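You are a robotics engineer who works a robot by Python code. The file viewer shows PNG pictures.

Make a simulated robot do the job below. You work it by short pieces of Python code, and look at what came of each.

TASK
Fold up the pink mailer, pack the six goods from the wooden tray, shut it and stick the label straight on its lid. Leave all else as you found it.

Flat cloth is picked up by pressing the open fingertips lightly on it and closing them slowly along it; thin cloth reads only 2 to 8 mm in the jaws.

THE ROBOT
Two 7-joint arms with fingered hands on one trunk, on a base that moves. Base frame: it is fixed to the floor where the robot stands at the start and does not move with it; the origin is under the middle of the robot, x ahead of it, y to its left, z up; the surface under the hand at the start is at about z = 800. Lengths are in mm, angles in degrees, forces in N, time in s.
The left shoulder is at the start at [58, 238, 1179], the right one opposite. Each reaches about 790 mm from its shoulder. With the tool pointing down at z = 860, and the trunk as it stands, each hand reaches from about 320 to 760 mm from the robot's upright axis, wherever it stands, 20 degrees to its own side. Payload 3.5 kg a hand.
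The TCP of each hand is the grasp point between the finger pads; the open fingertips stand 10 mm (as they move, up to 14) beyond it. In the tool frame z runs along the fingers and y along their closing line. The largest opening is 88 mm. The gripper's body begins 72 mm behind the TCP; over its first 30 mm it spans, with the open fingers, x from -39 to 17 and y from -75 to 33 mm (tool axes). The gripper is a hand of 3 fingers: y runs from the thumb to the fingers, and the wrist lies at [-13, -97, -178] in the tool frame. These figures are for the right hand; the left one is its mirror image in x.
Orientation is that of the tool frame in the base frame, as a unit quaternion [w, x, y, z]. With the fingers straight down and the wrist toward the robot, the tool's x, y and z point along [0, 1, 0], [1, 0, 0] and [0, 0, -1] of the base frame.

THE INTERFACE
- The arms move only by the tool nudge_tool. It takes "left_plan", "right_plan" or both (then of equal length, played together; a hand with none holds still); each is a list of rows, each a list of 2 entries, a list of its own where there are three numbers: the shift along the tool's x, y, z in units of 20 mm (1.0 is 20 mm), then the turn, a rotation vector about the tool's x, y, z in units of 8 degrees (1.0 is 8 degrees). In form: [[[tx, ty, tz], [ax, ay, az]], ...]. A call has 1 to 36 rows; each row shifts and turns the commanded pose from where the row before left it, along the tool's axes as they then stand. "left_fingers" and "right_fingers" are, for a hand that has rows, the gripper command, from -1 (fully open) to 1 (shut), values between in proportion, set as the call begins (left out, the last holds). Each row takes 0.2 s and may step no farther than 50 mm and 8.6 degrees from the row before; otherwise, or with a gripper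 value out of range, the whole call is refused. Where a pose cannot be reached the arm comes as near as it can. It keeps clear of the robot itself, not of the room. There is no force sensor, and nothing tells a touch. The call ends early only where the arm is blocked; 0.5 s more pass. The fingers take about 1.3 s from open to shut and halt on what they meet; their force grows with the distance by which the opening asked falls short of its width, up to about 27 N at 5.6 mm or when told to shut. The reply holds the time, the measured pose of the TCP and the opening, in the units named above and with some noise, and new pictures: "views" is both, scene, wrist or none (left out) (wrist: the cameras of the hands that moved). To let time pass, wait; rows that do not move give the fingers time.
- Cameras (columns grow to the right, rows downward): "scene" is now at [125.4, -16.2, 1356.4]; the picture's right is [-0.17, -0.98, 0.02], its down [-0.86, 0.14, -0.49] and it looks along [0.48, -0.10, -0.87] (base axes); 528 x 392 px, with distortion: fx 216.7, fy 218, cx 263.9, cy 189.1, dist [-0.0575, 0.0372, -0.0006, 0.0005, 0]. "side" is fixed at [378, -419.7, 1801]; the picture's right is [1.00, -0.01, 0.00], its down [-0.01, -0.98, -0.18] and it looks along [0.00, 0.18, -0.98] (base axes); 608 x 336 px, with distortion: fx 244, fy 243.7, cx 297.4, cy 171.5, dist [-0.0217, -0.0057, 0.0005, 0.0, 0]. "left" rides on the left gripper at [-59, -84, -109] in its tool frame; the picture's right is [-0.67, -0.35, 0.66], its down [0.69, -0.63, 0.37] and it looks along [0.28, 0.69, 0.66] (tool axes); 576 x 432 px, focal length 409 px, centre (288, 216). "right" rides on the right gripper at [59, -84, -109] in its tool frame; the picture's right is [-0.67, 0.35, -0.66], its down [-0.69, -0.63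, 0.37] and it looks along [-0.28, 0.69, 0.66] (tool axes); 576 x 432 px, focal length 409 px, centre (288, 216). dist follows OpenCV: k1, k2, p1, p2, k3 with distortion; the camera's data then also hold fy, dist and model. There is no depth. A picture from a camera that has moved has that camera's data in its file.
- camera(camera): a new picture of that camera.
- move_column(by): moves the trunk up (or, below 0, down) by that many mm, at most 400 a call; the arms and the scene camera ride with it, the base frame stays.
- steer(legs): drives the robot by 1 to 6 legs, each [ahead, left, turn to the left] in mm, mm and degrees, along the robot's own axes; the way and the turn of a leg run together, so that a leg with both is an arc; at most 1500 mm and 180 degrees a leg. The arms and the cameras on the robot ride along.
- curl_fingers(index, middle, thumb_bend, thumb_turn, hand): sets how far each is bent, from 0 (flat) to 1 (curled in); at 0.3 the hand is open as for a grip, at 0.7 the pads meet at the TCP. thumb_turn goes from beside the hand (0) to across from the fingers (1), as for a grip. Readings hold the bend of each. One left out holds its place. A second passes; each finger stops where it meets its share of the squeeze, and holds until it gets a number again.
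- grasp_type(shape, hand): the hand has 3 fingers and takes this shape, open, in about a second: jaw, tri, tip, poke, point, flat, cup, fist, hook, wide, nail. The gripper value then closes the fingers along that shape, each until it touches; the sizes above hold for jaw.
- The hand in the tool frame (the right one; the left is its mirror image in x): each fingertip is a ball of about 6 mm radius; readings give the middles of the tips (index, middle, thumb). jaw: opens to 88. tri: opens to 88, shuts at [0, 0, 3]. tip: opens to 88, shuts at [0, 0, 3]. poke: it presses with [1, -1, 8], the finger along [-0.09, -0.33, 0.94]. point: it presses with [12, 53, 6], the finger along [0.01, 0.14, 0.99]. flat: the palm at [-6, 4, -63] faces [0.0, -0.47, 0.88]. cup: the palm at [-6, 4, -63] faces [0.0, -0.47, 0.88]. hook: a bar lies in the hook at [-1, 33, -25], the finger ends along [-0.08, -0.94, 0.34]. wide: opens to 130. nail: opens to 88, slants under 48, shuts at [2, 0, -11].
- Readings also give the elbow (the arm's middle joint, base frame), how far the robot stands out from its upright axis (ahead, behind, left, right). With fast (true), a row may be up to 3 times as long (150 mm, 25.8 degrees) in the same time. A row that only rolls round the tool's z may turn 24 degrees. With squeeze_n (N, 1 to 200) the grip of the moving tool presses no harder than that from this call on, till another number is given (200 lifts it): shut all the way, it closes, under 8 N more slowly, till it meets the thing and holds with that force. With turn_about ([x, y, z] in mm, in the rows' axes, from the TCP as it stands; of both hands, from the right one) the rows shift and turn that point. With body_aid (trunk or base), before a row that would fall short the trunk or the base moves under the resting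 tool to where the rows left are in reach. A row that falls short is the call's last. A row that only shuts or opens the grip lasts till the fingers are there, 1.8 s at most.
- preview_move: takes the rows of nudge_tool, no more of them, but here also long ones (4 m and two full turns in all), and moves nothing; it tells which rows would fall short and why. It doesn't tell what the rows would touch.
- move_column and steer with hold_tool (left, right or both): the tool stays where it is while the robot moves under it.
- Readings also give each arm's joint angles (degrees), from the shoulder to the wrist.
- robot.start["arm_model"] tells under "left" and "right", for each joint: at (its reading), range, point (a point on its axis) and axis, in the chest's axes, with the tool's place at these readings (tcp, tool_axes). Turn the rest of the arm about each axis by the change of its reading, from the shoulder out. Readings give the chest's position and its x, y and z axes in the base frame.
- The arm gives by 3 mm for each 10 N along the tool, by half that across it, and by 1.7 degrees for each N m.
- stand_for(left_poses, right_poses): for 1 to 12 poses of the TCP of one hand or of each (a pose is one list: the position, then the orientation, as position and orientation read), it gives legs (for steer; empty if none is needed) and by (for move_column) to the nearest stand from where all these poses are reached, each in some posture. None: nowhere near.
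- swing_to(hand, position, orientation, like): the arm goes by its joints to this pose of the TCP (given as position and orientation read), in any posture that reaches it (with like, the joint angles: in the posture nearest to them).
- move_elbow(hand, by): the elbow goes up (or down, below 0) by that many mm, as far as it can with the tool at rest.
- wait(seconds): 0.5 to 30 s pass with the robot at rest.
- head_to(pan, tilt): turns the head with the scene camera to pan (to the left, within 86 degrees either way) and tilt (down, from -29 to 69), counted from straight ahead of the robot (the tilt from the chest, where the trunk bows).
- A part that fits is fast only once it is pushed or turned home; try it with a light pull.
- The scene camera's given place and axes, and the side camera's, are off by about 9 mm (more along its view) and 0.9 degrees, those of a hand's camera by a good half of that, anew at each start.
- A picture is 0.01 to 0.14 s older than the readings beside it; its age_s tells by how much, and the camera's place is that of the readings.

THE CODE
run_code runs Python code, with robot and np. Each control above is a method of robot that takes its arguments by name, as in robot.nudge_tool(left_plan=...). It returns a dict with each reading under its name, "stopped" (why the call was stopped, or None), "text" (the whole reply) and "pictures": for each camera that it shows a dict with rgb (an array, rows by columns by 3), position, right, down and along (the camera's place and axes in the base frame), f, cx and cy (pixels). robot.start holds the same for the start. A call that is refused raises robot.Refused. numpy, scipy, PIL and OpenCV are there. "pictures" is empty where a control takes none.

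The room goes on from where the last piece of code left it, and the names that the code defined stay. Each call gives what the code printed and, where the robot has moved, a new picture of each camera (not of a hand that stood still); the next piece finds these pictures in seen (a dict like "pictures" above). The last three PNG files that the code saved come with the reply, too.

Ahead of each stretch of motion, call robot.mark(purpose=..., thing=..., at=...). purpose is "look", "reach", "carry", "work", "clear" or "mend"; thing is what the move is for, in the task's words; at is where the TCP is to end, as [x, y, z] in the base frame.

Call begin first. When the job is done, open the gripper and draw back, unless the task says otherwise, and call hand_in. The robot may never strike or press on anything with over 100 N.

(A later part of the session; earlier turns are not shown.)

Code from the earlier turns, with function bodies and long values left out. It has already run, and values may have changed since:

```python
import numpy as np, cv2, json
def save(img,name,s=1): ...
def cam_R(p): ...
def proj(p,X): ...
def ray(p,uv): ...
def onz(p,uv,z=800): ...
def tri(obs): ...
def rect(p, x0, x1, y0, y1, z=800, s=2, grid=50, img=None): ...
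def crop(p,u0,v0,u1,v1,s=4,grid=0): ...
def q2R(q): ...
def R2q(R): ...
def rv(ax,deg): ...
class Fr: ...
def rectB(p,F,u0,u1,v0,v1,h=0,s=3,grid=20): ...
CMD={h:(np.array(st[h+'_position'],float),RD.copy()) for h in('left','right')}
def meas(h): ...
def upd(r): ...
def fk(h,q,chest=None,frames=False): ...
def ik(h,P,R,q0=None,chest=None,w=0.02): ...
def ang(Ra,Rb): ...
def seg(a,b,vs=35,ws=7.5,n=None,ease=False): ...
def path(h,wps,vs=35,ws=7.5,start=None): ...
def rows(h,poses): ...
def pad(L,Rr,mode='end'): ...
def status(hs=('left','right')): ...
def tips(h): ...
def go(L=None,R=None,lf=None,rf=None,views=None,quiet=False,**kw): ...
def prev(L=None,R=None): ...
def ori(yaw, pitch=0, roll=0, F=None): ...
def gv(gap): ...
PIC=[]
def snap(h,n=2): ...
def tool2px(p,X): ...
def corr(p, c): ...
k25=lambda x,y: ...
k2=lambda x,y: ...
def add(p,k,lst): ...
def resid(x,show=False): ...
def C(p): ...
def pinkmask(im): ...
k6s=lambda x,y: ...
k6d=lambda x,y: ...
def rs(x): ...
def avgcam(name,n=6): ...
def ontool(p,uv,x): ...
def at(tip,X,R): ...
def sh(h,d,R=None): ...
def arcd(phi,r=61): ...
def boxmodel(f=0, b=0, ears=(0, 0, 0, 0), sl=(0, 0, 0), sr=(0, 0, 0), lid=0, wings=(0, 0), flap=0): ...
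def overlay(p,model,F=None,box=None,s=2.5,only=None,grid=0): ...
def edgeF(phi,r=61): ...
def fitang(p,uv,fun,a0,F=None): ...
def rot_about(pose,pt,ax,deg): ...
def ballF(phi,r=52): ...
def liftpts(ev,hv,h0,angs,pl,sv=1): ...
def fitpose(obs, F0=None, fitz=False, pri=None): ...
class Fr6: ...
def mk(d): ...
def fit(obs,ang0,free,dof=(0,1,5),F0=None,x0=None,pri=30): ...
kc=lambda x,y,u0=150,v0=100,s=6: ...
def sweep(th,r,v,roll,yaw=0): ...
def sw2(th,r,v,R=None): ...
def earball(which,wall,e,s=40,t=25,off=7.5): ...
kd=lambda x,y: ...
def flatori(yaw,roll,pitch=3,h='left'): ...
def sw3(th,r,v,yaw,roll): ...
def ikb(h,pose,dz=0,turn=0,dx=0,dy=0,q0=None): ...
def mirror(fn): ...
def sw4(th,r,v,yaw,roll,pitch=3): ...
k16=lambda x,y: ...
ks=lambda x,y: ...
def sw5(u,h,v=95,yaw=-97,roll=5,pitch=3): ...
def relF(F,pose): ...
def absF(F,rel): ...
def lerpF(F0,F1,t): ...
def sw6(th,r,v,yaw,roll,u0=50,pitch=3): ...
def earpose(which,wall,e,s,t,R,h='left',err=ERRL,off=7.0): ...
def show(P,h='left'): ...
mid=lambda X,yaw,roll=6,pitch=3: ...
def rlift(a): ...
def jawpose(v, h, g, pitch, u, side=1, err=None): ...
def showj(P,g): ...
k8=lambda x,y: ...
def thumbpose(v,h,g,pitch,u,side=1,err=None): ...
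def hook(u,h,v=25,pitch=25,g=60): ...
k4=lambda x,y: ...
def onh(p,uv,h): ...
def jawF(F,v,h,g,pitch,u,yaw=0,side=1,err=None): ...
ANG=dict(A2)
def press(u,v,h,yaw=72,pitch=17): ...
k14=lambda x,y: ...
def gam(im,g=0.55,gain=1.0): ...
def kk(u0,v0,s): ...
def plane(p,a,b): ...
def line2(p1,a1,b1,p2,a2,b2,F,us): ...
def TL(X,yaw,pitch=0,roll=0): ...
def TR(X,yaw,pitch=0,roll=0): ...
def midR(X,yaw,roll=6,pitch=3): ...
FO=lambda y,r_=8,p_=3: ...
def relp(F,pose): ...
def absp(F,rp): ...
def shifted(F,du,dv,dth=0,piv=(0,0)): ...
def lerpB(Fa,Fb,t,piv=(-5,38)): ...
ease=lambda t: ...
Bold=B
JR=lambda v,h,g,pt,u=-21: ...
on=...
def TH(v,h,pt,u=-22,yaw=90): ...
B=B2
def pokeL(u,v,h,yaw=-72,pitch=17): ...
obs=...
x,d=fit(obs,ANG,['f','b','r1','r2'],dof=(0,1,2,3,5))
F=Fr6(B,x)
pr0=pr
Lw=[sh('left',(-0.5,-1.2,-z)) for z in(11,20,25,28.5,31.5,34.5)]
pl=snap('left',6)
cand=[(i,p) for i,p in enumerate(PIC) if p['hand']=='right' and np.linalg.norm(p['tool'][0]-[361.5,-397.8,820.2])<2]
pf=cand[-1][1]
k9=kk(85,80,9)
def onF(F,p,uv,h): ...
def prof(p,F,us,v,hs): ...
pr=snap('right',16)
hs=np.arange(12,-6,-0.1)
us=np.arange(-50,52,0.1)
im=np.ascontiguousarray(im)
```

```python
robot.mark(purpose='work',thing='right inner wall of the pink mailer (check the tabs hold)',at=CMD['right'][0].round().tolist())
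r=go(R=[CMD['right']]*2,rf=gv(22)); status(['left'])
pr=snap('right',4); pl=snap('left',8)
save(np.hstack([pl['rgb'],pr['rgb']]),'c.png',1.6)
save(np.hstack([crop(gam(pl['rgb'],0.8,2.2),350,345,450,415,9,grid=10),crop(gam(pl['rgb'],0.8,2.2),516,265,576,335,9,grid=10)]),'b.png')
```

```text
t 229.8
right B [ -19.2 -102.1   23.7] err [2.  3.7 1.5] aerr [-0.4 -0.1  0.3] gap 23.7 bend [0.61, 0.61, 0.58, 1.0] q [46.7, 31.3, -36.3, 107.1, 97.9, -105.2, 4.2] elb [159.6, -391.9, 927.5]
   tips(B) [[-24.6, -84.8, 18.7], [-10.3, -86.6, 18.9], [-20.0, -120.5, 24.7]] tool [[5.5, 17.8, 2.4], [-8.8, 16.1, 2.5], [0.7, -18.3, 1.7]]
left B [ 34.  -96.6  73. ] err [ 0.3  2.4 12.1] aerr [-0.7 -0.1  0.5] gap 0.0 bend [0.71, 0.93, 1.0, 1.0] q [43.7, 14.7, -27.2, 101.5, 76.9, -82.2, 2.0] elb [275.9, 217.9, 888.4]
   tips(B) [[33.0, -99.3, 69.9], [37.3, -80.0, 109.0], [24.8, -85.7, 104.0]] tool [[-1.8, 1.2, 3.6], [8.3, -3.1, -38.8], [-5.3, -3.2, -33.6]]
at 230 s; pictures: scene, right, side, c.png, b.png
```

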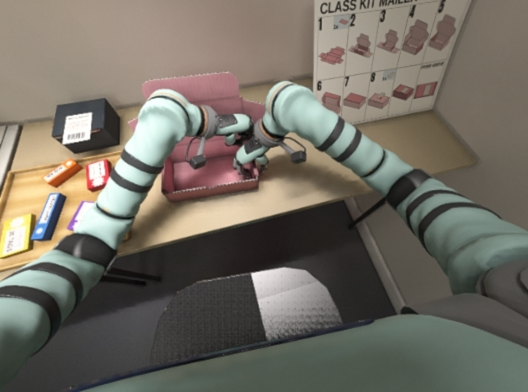

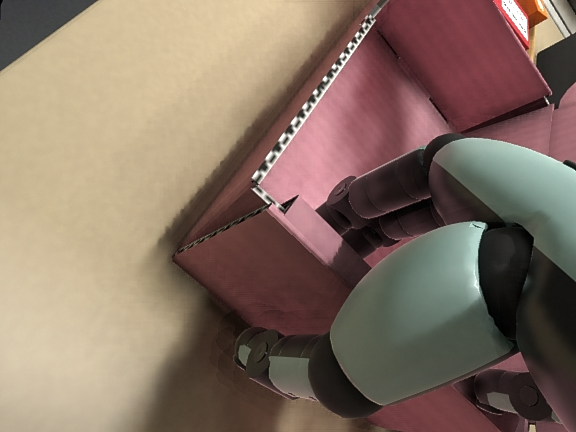

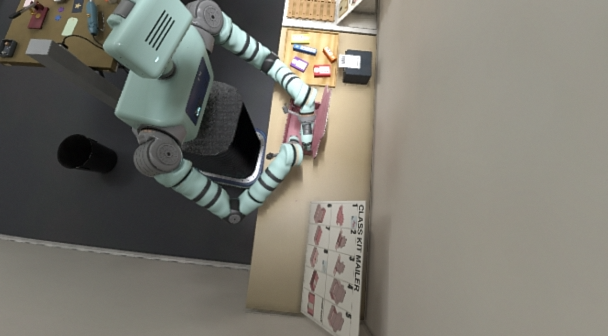

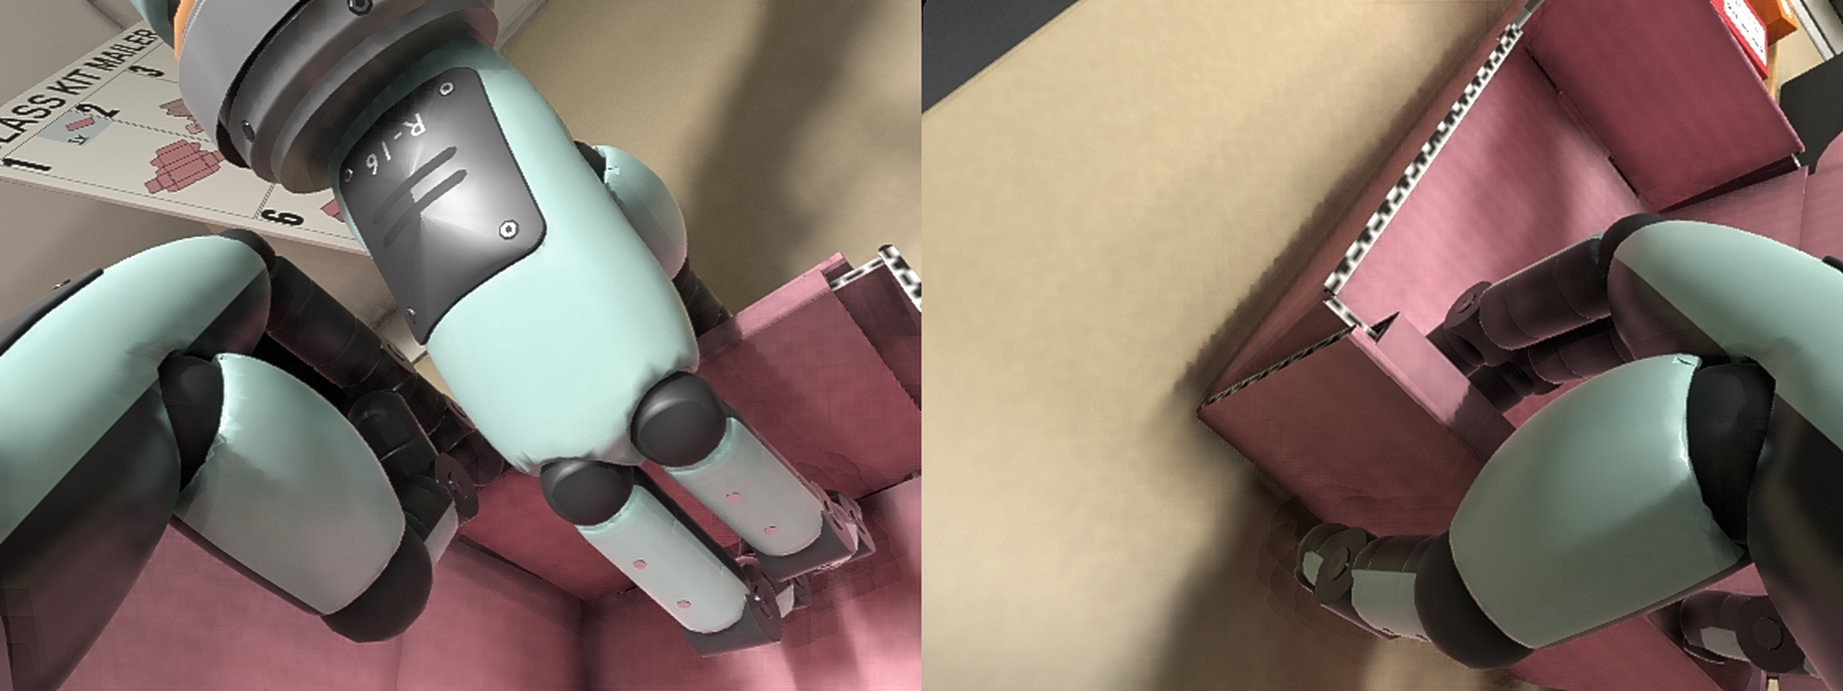

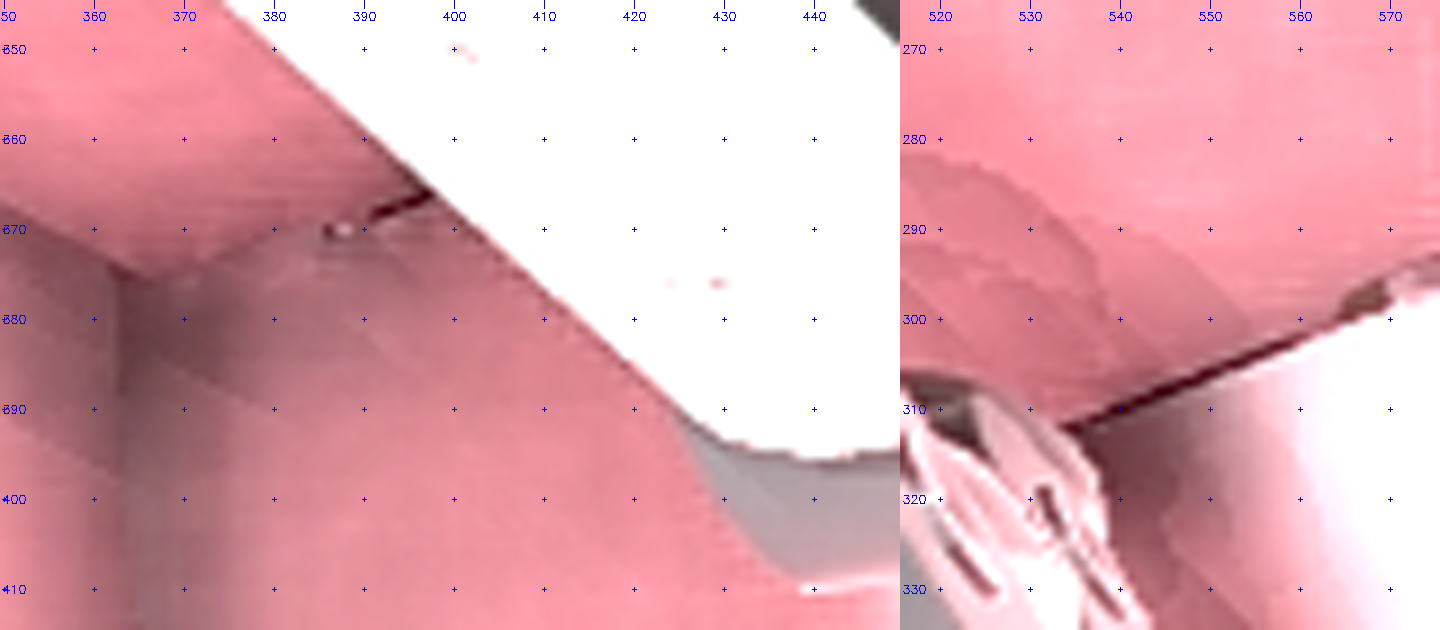

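```python
c=F.p((0,0,0)); B=Fr(c[0],c[1],B.th+1.5); ANG.update(d); ANG.update(r3=180-d['r2'],eFR=90,eBR=90,l2=75,l3=104,l1=90); print(B.o,B.th); status()
ERRR=np.array([1,3,1.])
for roll in(45,58):
  for pt,yw in((0,0),(0,8),(8,0),(-8,0)):
    p=TR((0,-92,27),yw,pt,roll); q,e,a=ik('right',p[0],p[1],None); p2=TR((0,-160,35),yw,pt,roll); q2,e2,a2=ik('right',p2[0],p2[1],q); print(roll,pt,yw,q.round(0),round(e,1),q2.round(0),round(e2,1))
Rs=ori(2,0,56)
Rw=path('right',[TR((-23,-104,50),88,-8),TR((-28,-112,88),84,-6),(B.p((-25,-165,85)),ori(55,-4,22)),(B.p((-5,-175,52)),ori(20,0,45)),TR((0,-158,36),2,0,56)],vs=40,ws=8.3)
r=prev(R=Rw); q=None
for p in Rw:
    q,e,a=ik('right',p[0],p[1],q); print(B.inv(p[0]).round(0),q.round(0),round(e,1),'cam',B.inv(p[0]+p[1]@np.array([59,-84,-109])).round(0),'fing',B.inv(p[0]+p[1]@np.array([0,40,-25])).round(0))
```

```text
[409.36678661 -42.76736104 800.        ] -10.5
left B [ 32.5 -99.6  73. ] err [ 0.4  2.4 12.1] aerr [-0.7 -0.1  0.5] gap 0.0 bend [0.71, 0.93, 1.0, 1.0] q [43.7, 14.7, -27.2, 101.5, 76.9, -82.2, 2.0] elb [275.9, 217.9, 888.4]
   tips(B) [[31.5, -102.2, 69.9], [36.2, -83.0, 109.0], [23.6, -88.4, 104.0]] tool [[-1.8, 1.2, 3.6], [8.3, -3.1, -38.8], [-5.3, -3.2, -33.6]]
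right B [ -20.8 -103.7   23.7] err [2.1 3.6 1.5] aerr [-0.4 -0.1  0.3] gap 23.7 bend [0.61, 0.61, 0.58, 1.0] q [46.7, 31.3, -36.3, 107.1, 97.9, -105.2, 4.2] elb [159.6, -391.9, 927.5]
   tips(B) [[-25.8, -86.2, 18.7], [-11.5, -88.4, 18.9], [-22.1, -122.0, 24.7]] tool [[5.5, 17.8, 2.4], [-8.8, 16.1, 2.5], [0.7, -18.3, 1.7]]
45 0 0 [ 12.   3.  -8. 120.  55. -85.  56.] 0.0 [ 11.  11.  -0. 121.  67. -87.  55.] 0.0
45 0 8 [ 16.  10. -10. 116.  65. -84.  53.] 0.0 [ 14.  18.  -2. 117.  77. -86.  51.] 0.0
45 8 0 [  6.  -5.  -8. 122.  44. -78.  48.] 0.0 [  6.   4.   1. 124.  58. -81.  48.] 0.0
45 -8 0 [ 18.  11. -11. 116.  65. -89.  63.] 0.0 [ 16.  19.  -3. 117.  77. -91.  60.] 0.0
58 0 0 [  9.   2.  -5. 116.  65. -75.  48.] 0.0 [  9.  11.   3. 116.  78. -78.  47.] 0.0
58 0 8 [ 13.  11.  -7. 111.  76. -74.  46.] 0.0 [ 12.  19.  -0. 111.  88. -77.  43.] 0.0
58 8 0 [  4.  -6.  -3. 118.  57. -70.  41.] 0.0 [  4.   3.   4. 120.  70. -73.  42.] 0.0
58 -8 0 [ 14.  11.  -7. 112.  75. -77.  53.] 0.0 [ 13.  19.  -0. 112.  87. -80.  50.] 0.0
every row is in reach
right fingertips at the last pose, as now bent (base frame): [[397.0, -196.0, 838.0], [395.0, -204.0, 826.0], [362.0, -194.0, 834.0]]
[ -24. -107.   49.] [  49.   34.  -35.  109.  102. -106.    7.] 0.0 cam [ -85. -173.  169.] fing [-22. -64.  68.]
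[ -29. -115.   87.] [  51.   38.  -33.  114.  106. -106.   14.] 0.0 cam [ -95. -181.  204.] fing [-25. -73. 108.]
[ -28. -125.   87.] [  49.   39.  -31.  114.  107. -105.   18.] 0.0 cam [ -93. -188.  206.] fing [-18. -84. 108.]
[ -27. -135.   86.] [  47.   41.  -30.  113.  109. -103.   21.] 0.0 cam [ -90. -196.  208.] fing [-12. -96. 108.]
[ -27. -145.   86.] [  46.   42.  -28.  112.  110. -101.   24.] 0.0 cam [ -86. -204.  210.] fing [  -6. -109.  108.]
[ -26. -155.   85.] [ 44.  44. -26. 112. 111. -99.  27.] 0.0 cam [ -82. -212.  212.] fing [   0. -122.  107.]
[ -25. -165.   85.] [ 42.  46. -24. 111. 112. -97.  31.] 0.0 cam [ -78. -221.  213.] fing [   6. -136.  106.]
[ -22. -167.   80.] [ 38.  45. -22. 111. 110. -94.  32.] 0.0 cam [ -77. -224.  206.] fing [  13. -142.  101.]
[ -18. -168.   74.] [ 35.  44. -20. 111. 107. -90.  34.] 0.0 cam [ -75. -227.  199.] fing [  19. -149.   95.]
[ -15. -170.   68.] [ 31.  43. -17. 111. 105. -86.  36.] 0.0 cam [ -74. -230.  192.] fing [  25. -156.   89.]
[ -12. -172.   63.] [ 28.  42. -15. 112. 102. -82.  39.] 0.0 cam [ -73. -233.  185.] fing [  30. -163.   83.]
[  -8. -173.   58.] [ 24.  40. -13. 112.  98. -79.  41.] 0.0 cam [ -73. -235.  178.] fing [  35. -171.   77.]
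[  -5. -175.   52.] [ 21.  38. -12. 112.  95. -75.  44.] 0.0 cam [ -72. -237.  171.] fing [  39. -178.   70.]
[  -4. -170.   46.] [ 17.  35. -10. 114.  89. -71.  47.] 0.0 cam [ -76. -232.  162.] fing [  40. -179.   63.]
[  -2. -166.   41.] [ 14.  31.  -9. 115.  84. -67.  49.] 0.0 cam [ -79. -227.  153.] fing [  40. -180.   56.]
[  -1. -161.   35.] [ 11.  27.  -8. 116.  77. -64.  52.] 0.0 cam [ -83. -221.  145.] fing [  40. -180.   49.]
at 230 s; pictures: scene, side
```

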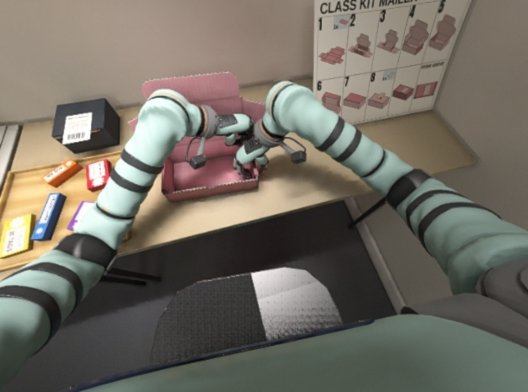

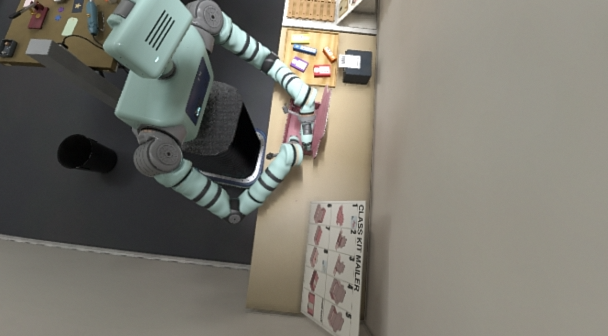

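```python
Rw=path('right',[TR((-23,-104,50),88,-8),TR((-30,-113,88),85,-6),(B.p((-34,-170,84)),ori(58,-4,20)),(B.p((-10,-172,52)),ori(22,0,44)),TR((0,-150,34),2,0,56)],vs=40,ws=8.4)
Lw=[sh('left',(0,0,3)),sh('left',(0,0,6))]
robot.mark(purpose='reach',thing='pink mailer front and back walls (square them)',at=Rw[-1][0].round().tolist())
r=go(Lw,Rw,quiet=True,squeeze_n=200)
r=upd(robot.grasp_type(shape='wide',hand='right')); status()
pr=snap('right',4); pl=snap('left',6); sd=avgcam('side',6)
save(np.hstack([pl['rgb'],pr['rgb']]),'c.png',1.6)
save(overlay(pr,mk(ANG),B,None,1.6,only=['front','back','outerR','wR','floor']),'b.png')
```

```text
left B [  30.6 -101.6   69.8] err [-1.6  0.4  2.9] aerr [-0.1  0.2  0.3] gap 0.0 bend [0.74, 0.93, 1.0, 1.0] q [44.0, 14.6, -27.5, 101.2, 76.9, -82.7, 2.6] elb [276.3, 215.6, 890.4]
   tips(B) [[25.6, -95.8, 68.3], [34.5, -85.4, 106.0], [21.9, -90.7, 101.0]] tool [[-3.1, -7.1, -0.6], [8.3, -3.1, -38.8], [-5.3, -3.2, -33.6]]
right B [   0.3 -152.7   32.6] err [ 1.3  0.3 -0.4] aerr [-0.3  0.1  0.4] gap 128.1 bend [0.14, 0.16, 0.0, 1.0] q [11.2, 25.7, -9.2, 116.5, 75.3, -64.4, 53.0] elb [-11.0, -374.6, 846.8]
   tips(B) [[69.4, -156.5, 43.3], [69.6, -164.1, 29.2], [-69.6, -165.4, 38.2]] tool [[5.2, 68.9, -11.6], [-10.7, 68.8, -10.0], [-1.0, -70.4, -11.1]]
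at 234 s; pictures: scene, right, side, c.png, b.png
```

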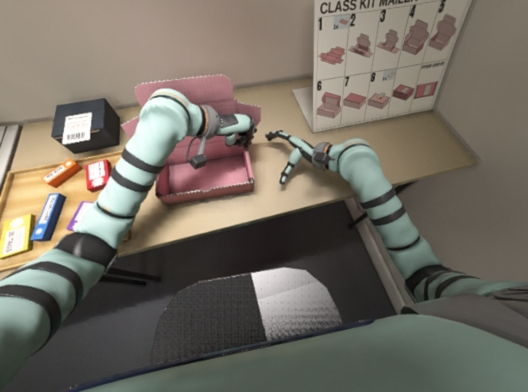

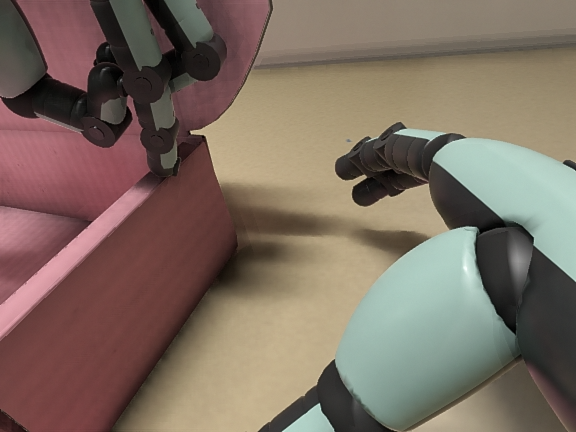

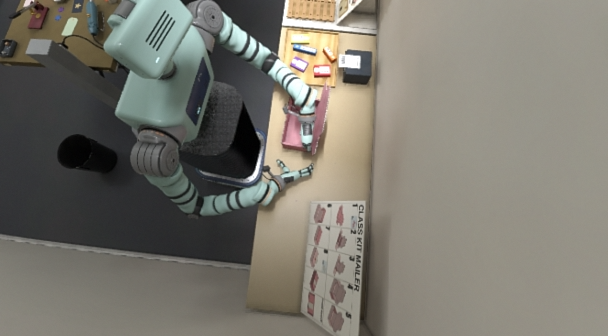

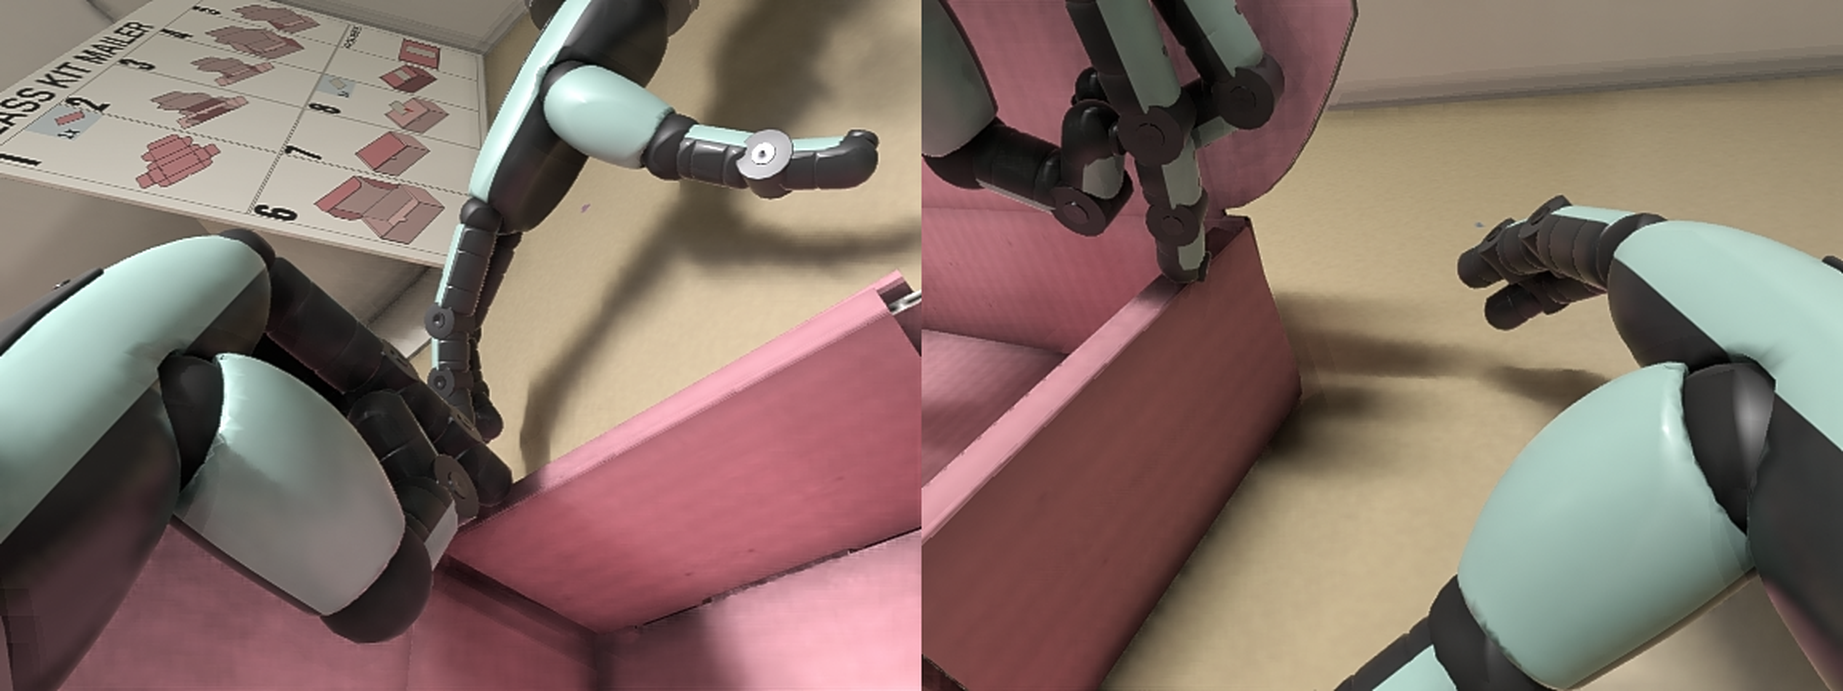

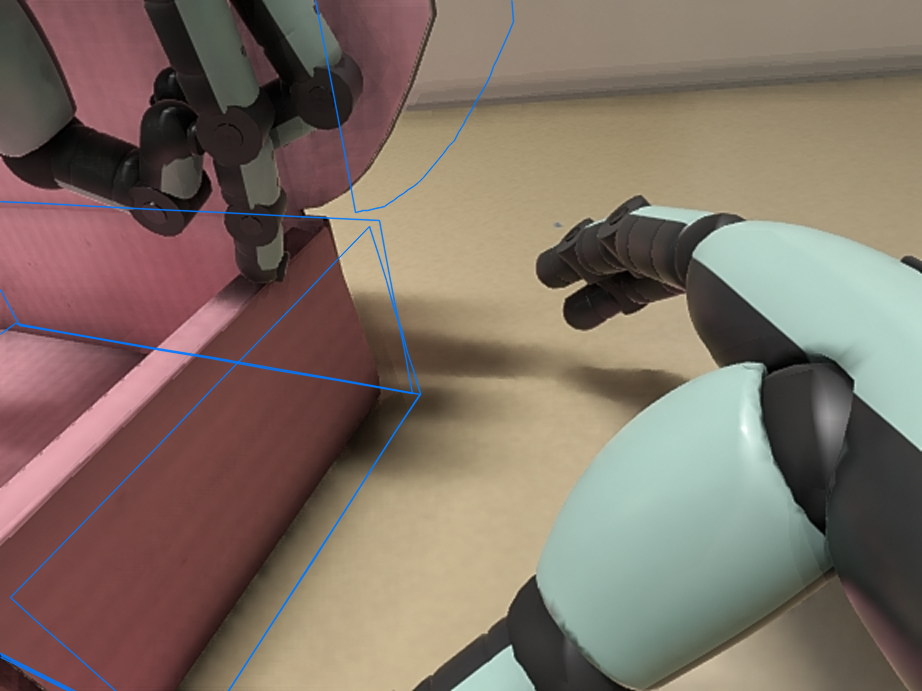

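```python
pl=snap('left',16); pr=snap('right',6); sc=avgcam('scene',6)
save(crop(gam(pl['rgb'],0.8,1.7),360,315,576,410,7,grid=10),'a.png')
save(np.hstack([crop(gam(pl['rgb'],0.8,1.2),526,160,576,220,9,grid=10),crop(gam(pr['rgb'],0.8,1.3),170,115,230,175,9,grid=10),crop(gam(pr['rgb'],0.8,1.3),210,220,270,280,9,grid=10)]),'b.png')
save(overlay(sc,mk(ANG),B,(110,60,330,230),4,grid=10),'c.png')
```

```text
at 234 s; pictures: a.png, b.png, c.png
```

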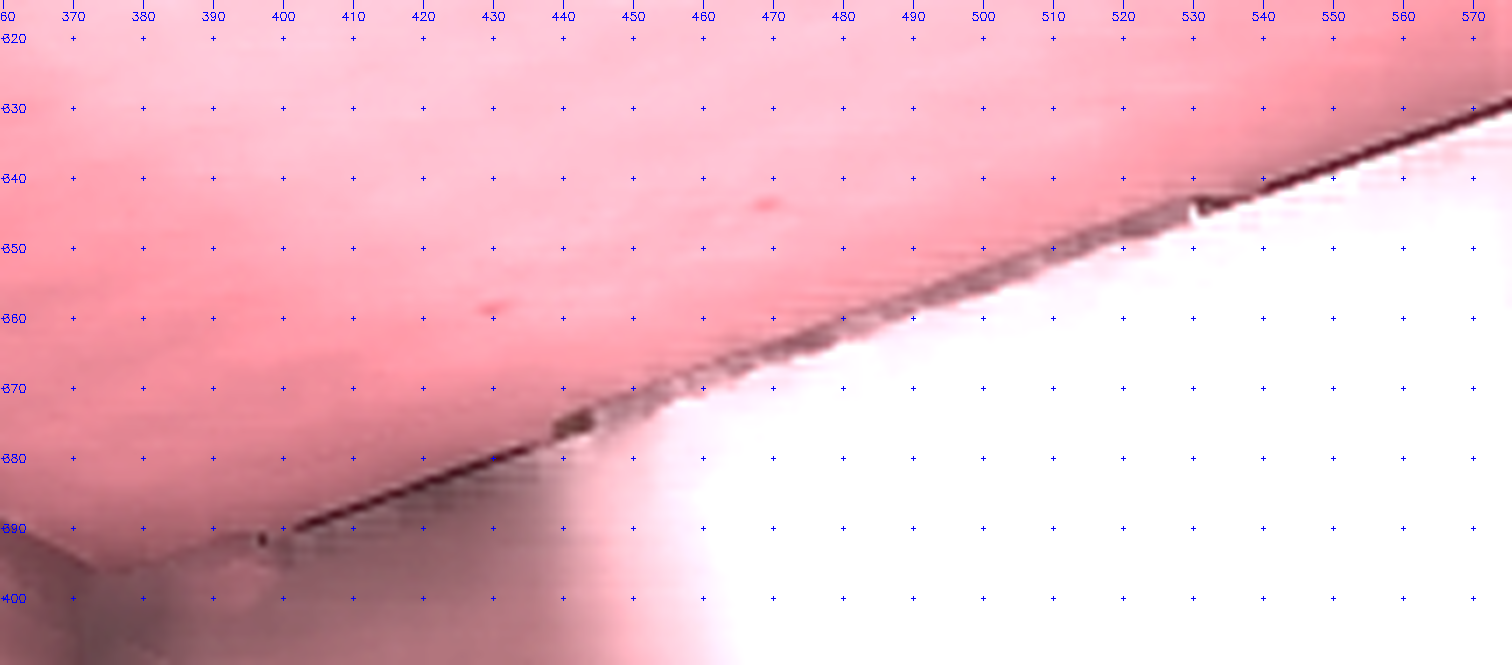

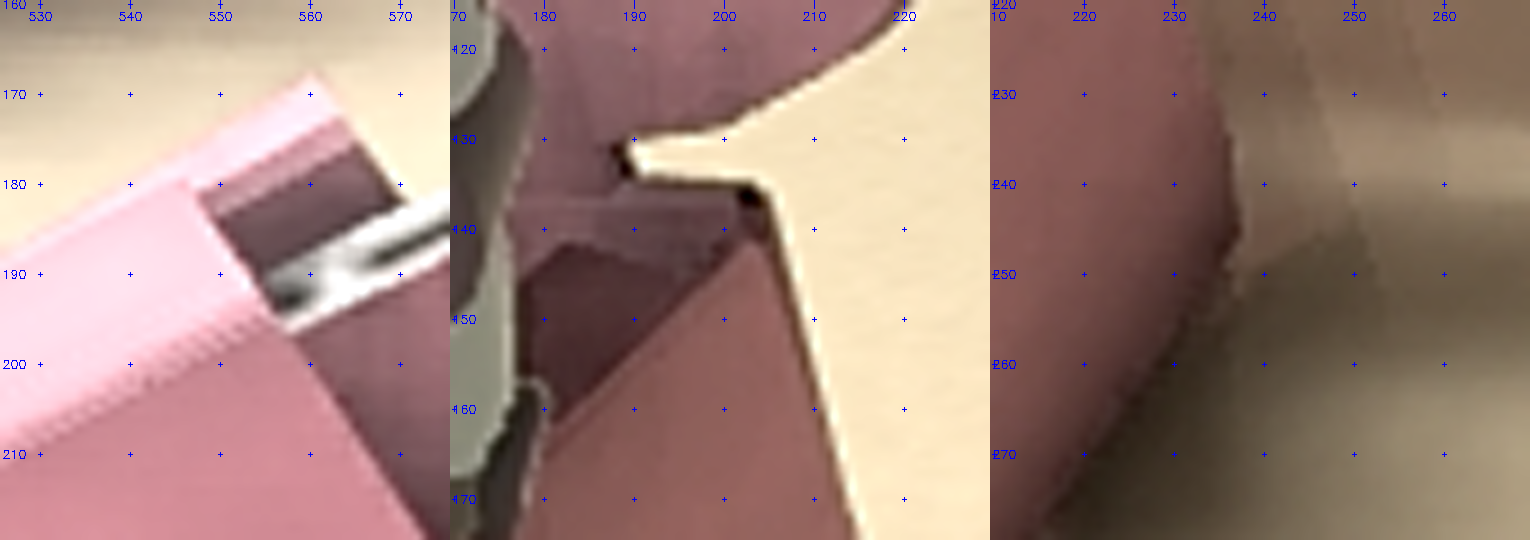

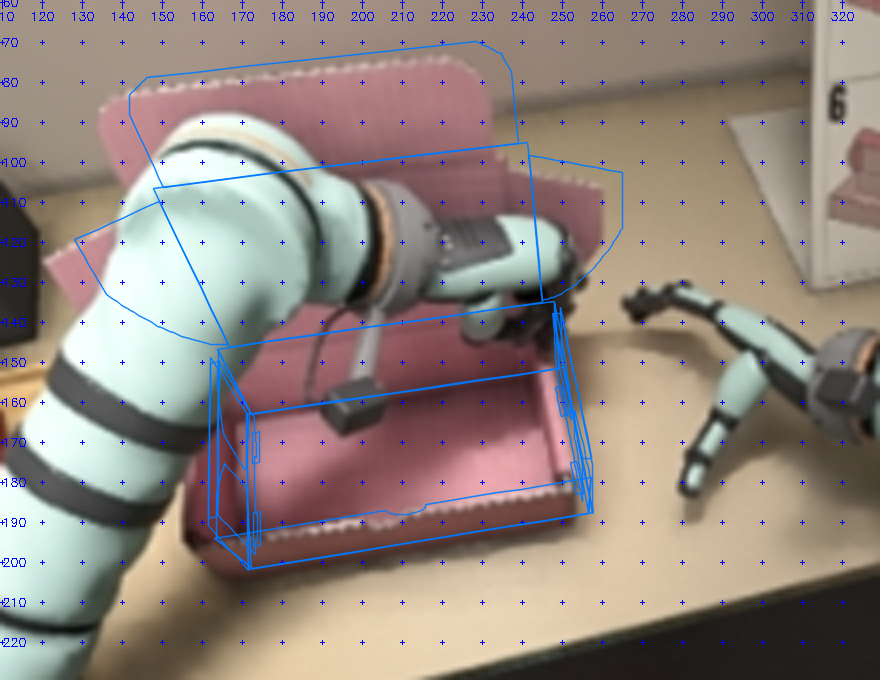

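```python
obs=[(pl,(562.5,170.5),'outerR',2),(pl,(554,192),'stripR',2),(pl,(444.3,376),'slot1-1',0),(pl,(530.5,345.5),'slot-1-1',0),(pl,(396.5,392.5),'slot1-1',1),(pr,(202,142),'outerR',1),(pr,(235.5,245),'floor',1),(pr,(202.5,136.5),'back',2),(pr,(0,411),'outerR',3),(sc,(253,190.5),'floor',2),(sc,(166,204.5),'floor',3),(sc,(134.5,89),'flap',1)]
obs=[o for o in obs if o[1]!=(0,411)][:-1]
x,d=fit(obs,ANG,['b','r1','r2'],dof=(0,1,2,3,5))
F=Fr6(B,x); print(F.inv(B.p(tips('right'))).round(1).tolist(),F.inv(B.p(tips('left')))[0].round(1))
save(np.hstack([overlay(pl,mk(d),F,None,1.5,only=on+['slot','back']),overlay(pr,mk(d),F,None,1.5,only=on+['back','wR'])]),'b.png')
```

```text
pose [-3.9 12.3  0.3 -0.9  0.  -0.1] {'b': 83.8, 'r1': 89.4, 'r2': 83.2} res [0.6 0.2 0.3 1.5 0.4 1.1 0.8 0.8 1.5 0.8]
[[73.6, -169.4, 40.2], [73.7, -176.8, 26.1], [-65.5, -178.4, 35.0]] [  29.6 -109.2   66.3]
at 234 s; pictures: b.png
```

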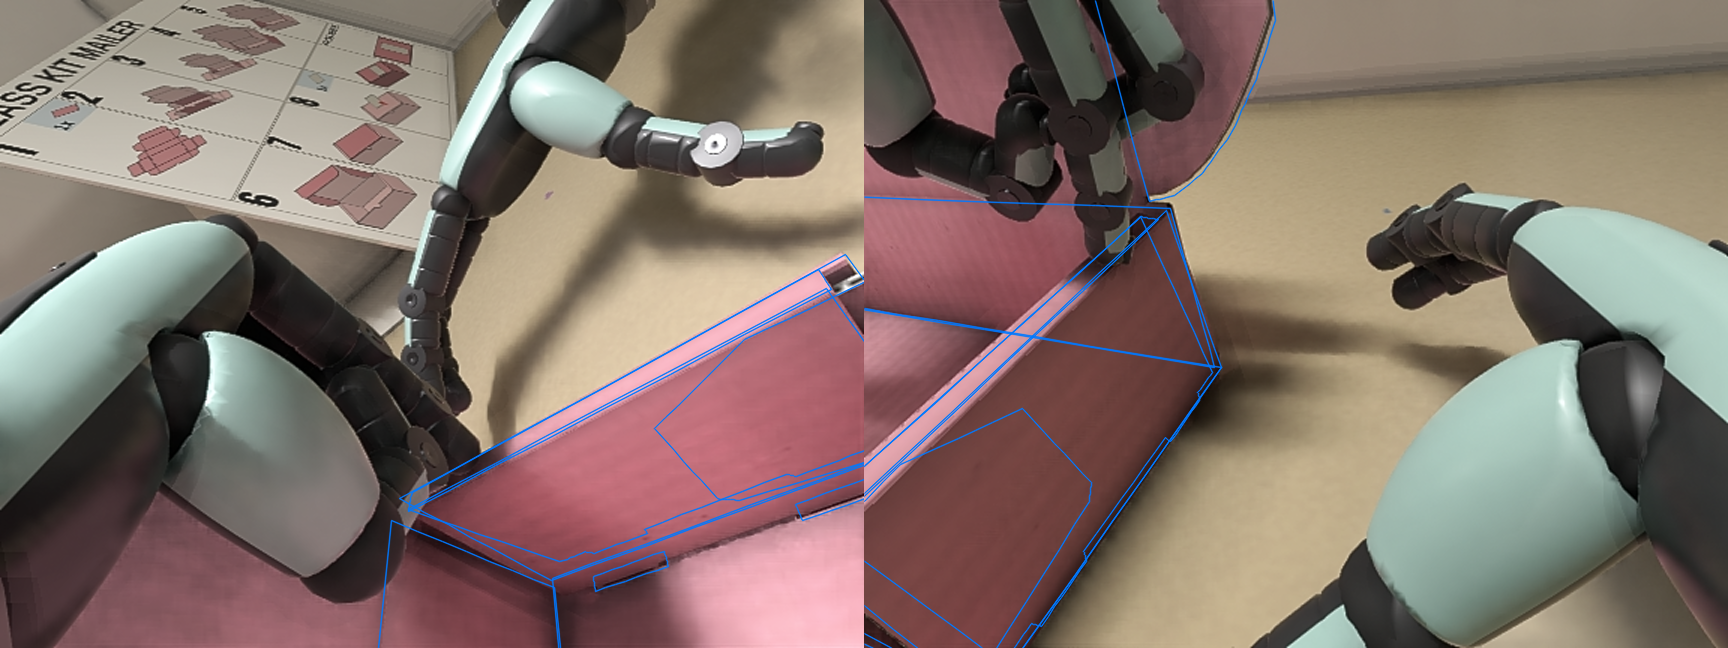

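```python
c=F.p((0,0,0)); B=Fr(c[0],c[1],B.th-0.1); ANG.update(b=83)
ERRR=np.array([1.0,1.0,0.])
Rw=path('right',[TR((0.8,-120,31),-2,0,56),(*TR((0.8,-95,31),-2,0,56),13)],vs=25)
robot.mark(purpose='reach',thing='pink mailer front and back walls (square them)',at=Rw[-1][0].round().tolist())
r=go(R=Rw,rf=-1); status(['left'])
pr=snap('right',4); pl=snap('left',4)
save(np.hstack([overlay(pl,mk(ANG),B,None,1.5,only=['outerR','back','slot']),overlay(pr,mk(ANG),B,None,1.5,only=['outerR','back','wR'])]),'b.png')
```

```text
t 236.3
right B [ -0.  -94.6  31.3] err [0.2 1.4 0.3] aerr [-0.4  0.   0. ] gap 129.7 bend [0.13, 0.15, 0.0, 1.0] q [10.8, 14.0, -16.3, 119.5, 54.9, -65.4, 63.0] elb [-4.4, -312.6, 825.5]
   tips(B) [[69.6, -103.9, 42.7], [71.1, -112.0, 29.0], [-71.6, -102.3, 38.3]] tool [[5.5, 69.9, -12.2], [-10.4, 71.7, -11.1], [0.0, -71.3, -12.4]]
left B [  34.6 -113.3   69.3] err [-1.6  0.9  2.4] aerr [-0.1  0.2  0.3] gap 0.0 bend [0.71, 0.93, 1.0, 1.0] q [43.9, 14.6, -27.5, 101.2, 76.9, -82.6, 2.5] elb [276.2, 219.9, 890.8]
   tips(B) [[32.2, -114.4, 67.3], [38.5, -97.1, 105.5], [25.9, -102.5, 100.5]] tool [[-2.6, -0.3, 2.0], [8.3, -3.1, -38.8], [-5.3, -3.2, -33.6]]
at 236 s; pictures: scene, right, side, b.png
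```

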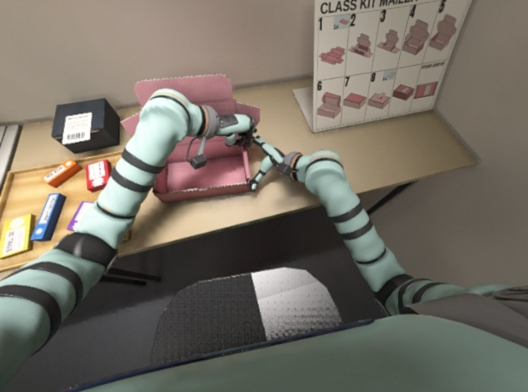

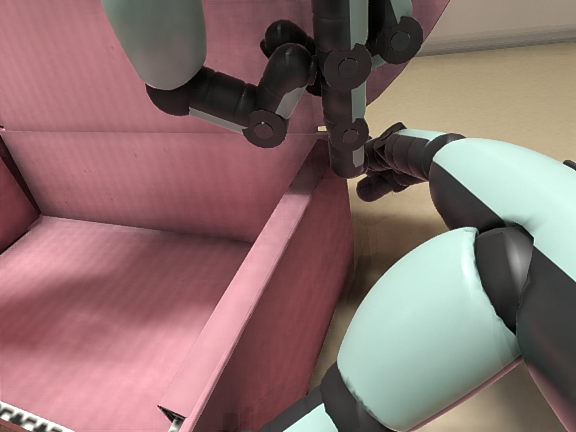

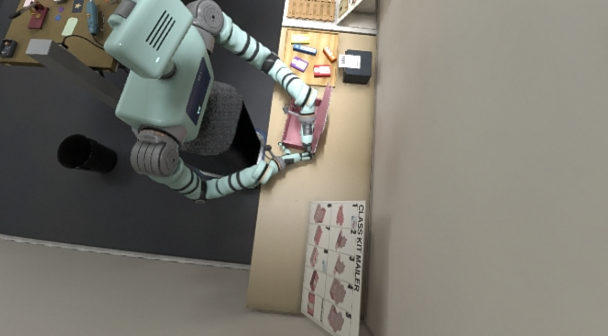

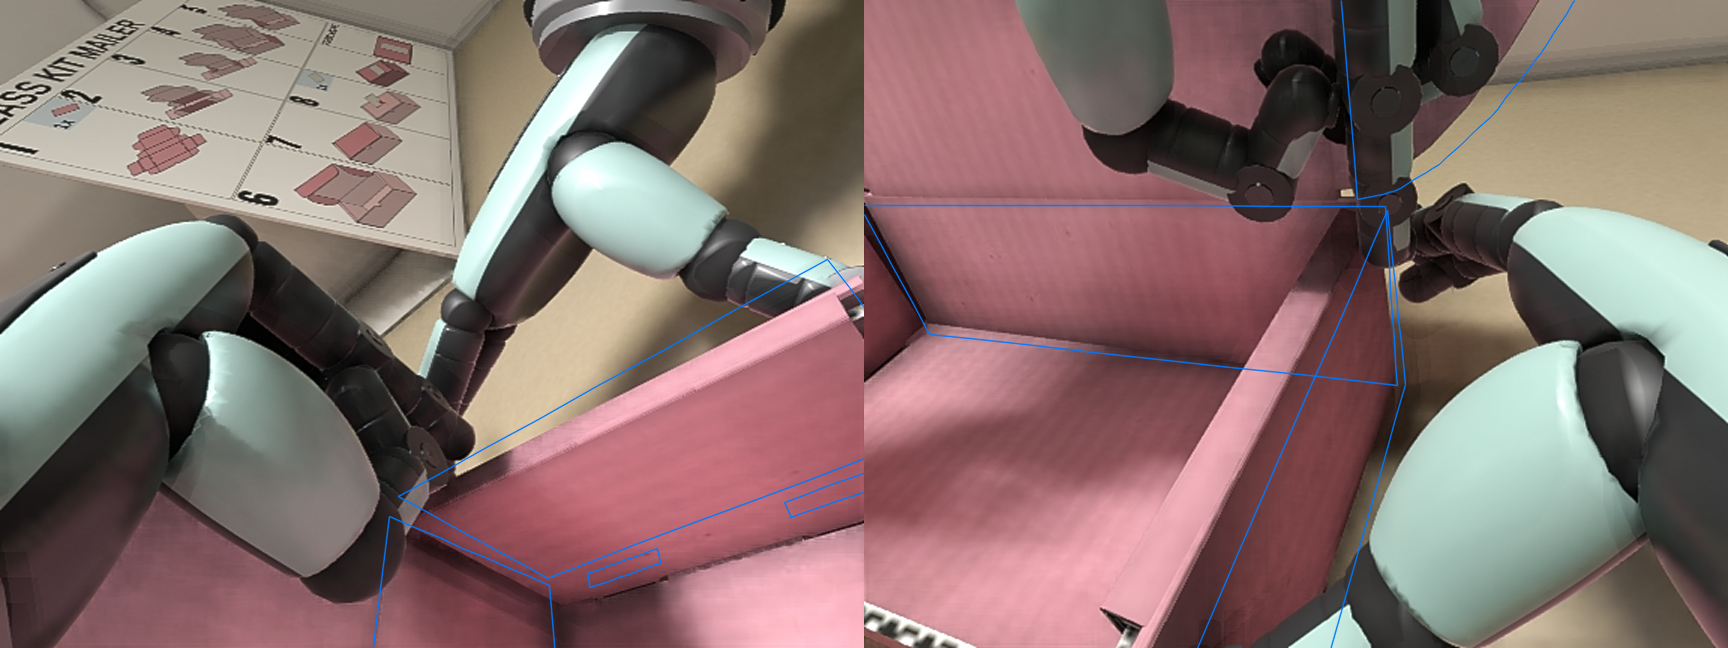

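```python
sc=avgcam('scene',10); sd=avgcam('side',10); pl=snap('left',6)
save(crop(gam(pl['rgb'],0.8,1.4),340,160,576,420,4.5,grid=20),'a.png')
save(np.hstack([crop(sc,225,120,285,200,10,grid=10),crop(sd,270,115,330,195,10,grid=10)]),'c.png')
save(crop(gam(pr['rgb'],0.7,1.5),300,100,420,280,6,grid=10),'b.png')
```

```text
at 236 s; pictures: a.png, c.png, b.png
```

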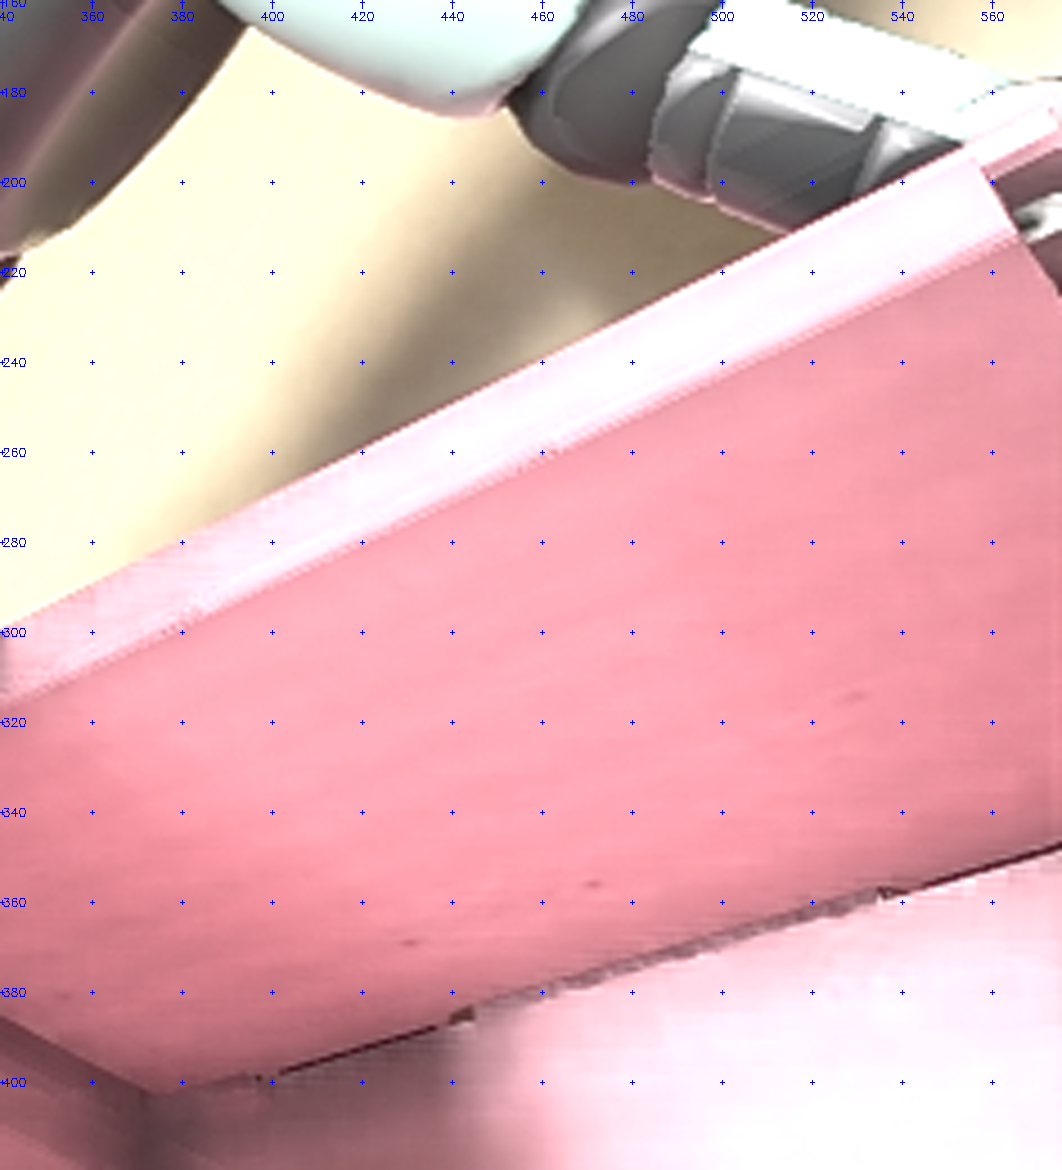

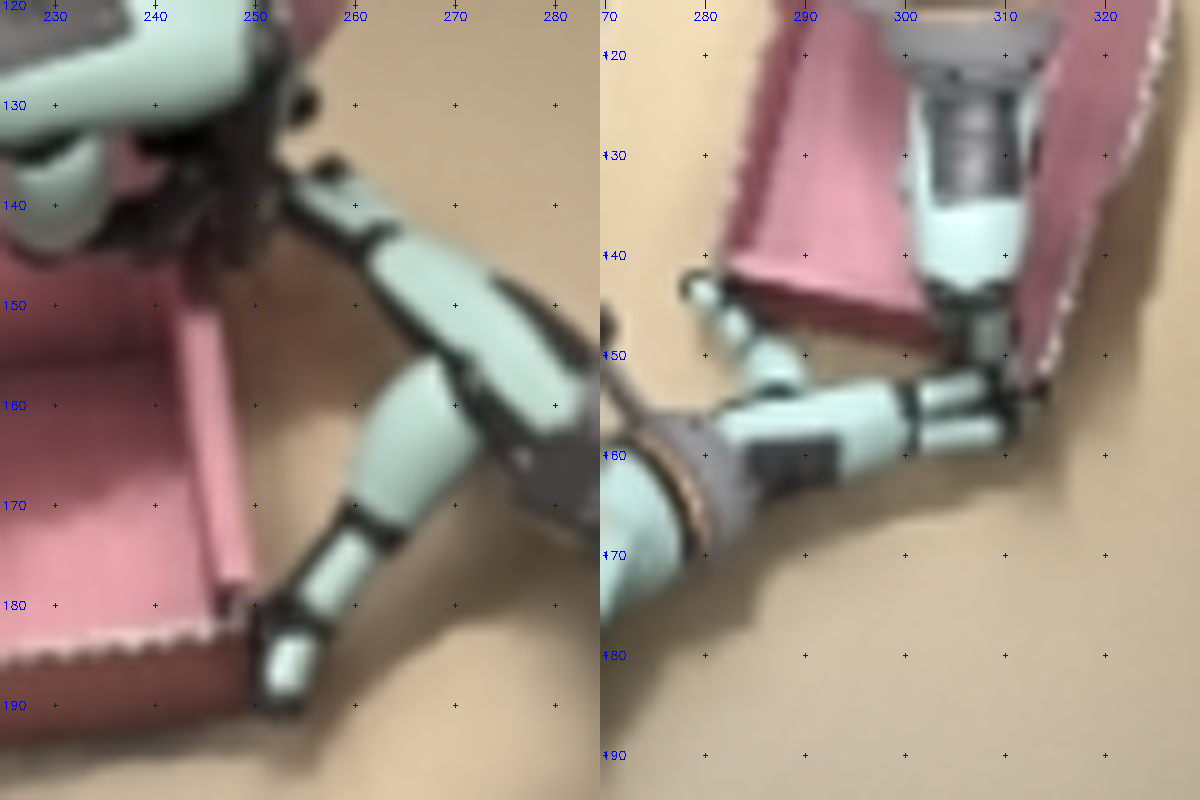

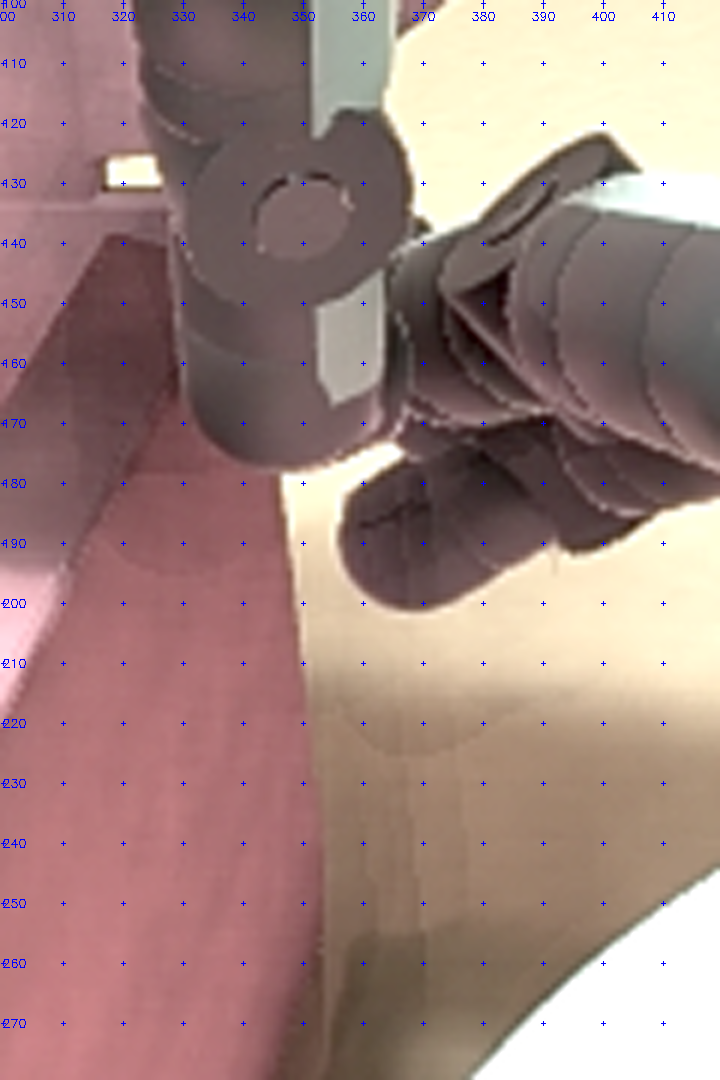

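```python
pA=[p for p in PIC if p['hand']=='right' and np.linalg.norm(Bold.inv(p['tool'][0])-[26.8,-164.2,4.1])<2][-1]
pB=[p for p in PIC if p['hand']=='right' and np.linalg.norm(Bold.inv(p['tool'][0])-[-39.3,-157.9,3.8])<2][-1]
ims=[]
for p in (pf,pA,pB):
    im=rectB(C(p),Bold,-62,-22,-242,-96,1.9,s=10,grid=0); g=im.astype(float); g=(g-g.mean((0,1)))*2.0+g.mean((0,1))*0.9
    im=np.ascontiguousarray(np.clip(g,0,255).astype(np.uint8))
    for v in range(-240,-96,10): c_=int((-96-v)*10); cv2.line(im,(c_,0),(c_,14),(0,0,255),1); cv2.putText(im,str(-v),(c_-14,28),0,0.45,(0,0,255),1)
    ims.append(im)
save(np.vstack(ims),'a.png')
```

```text
at 236 s; pictures: a.png
```

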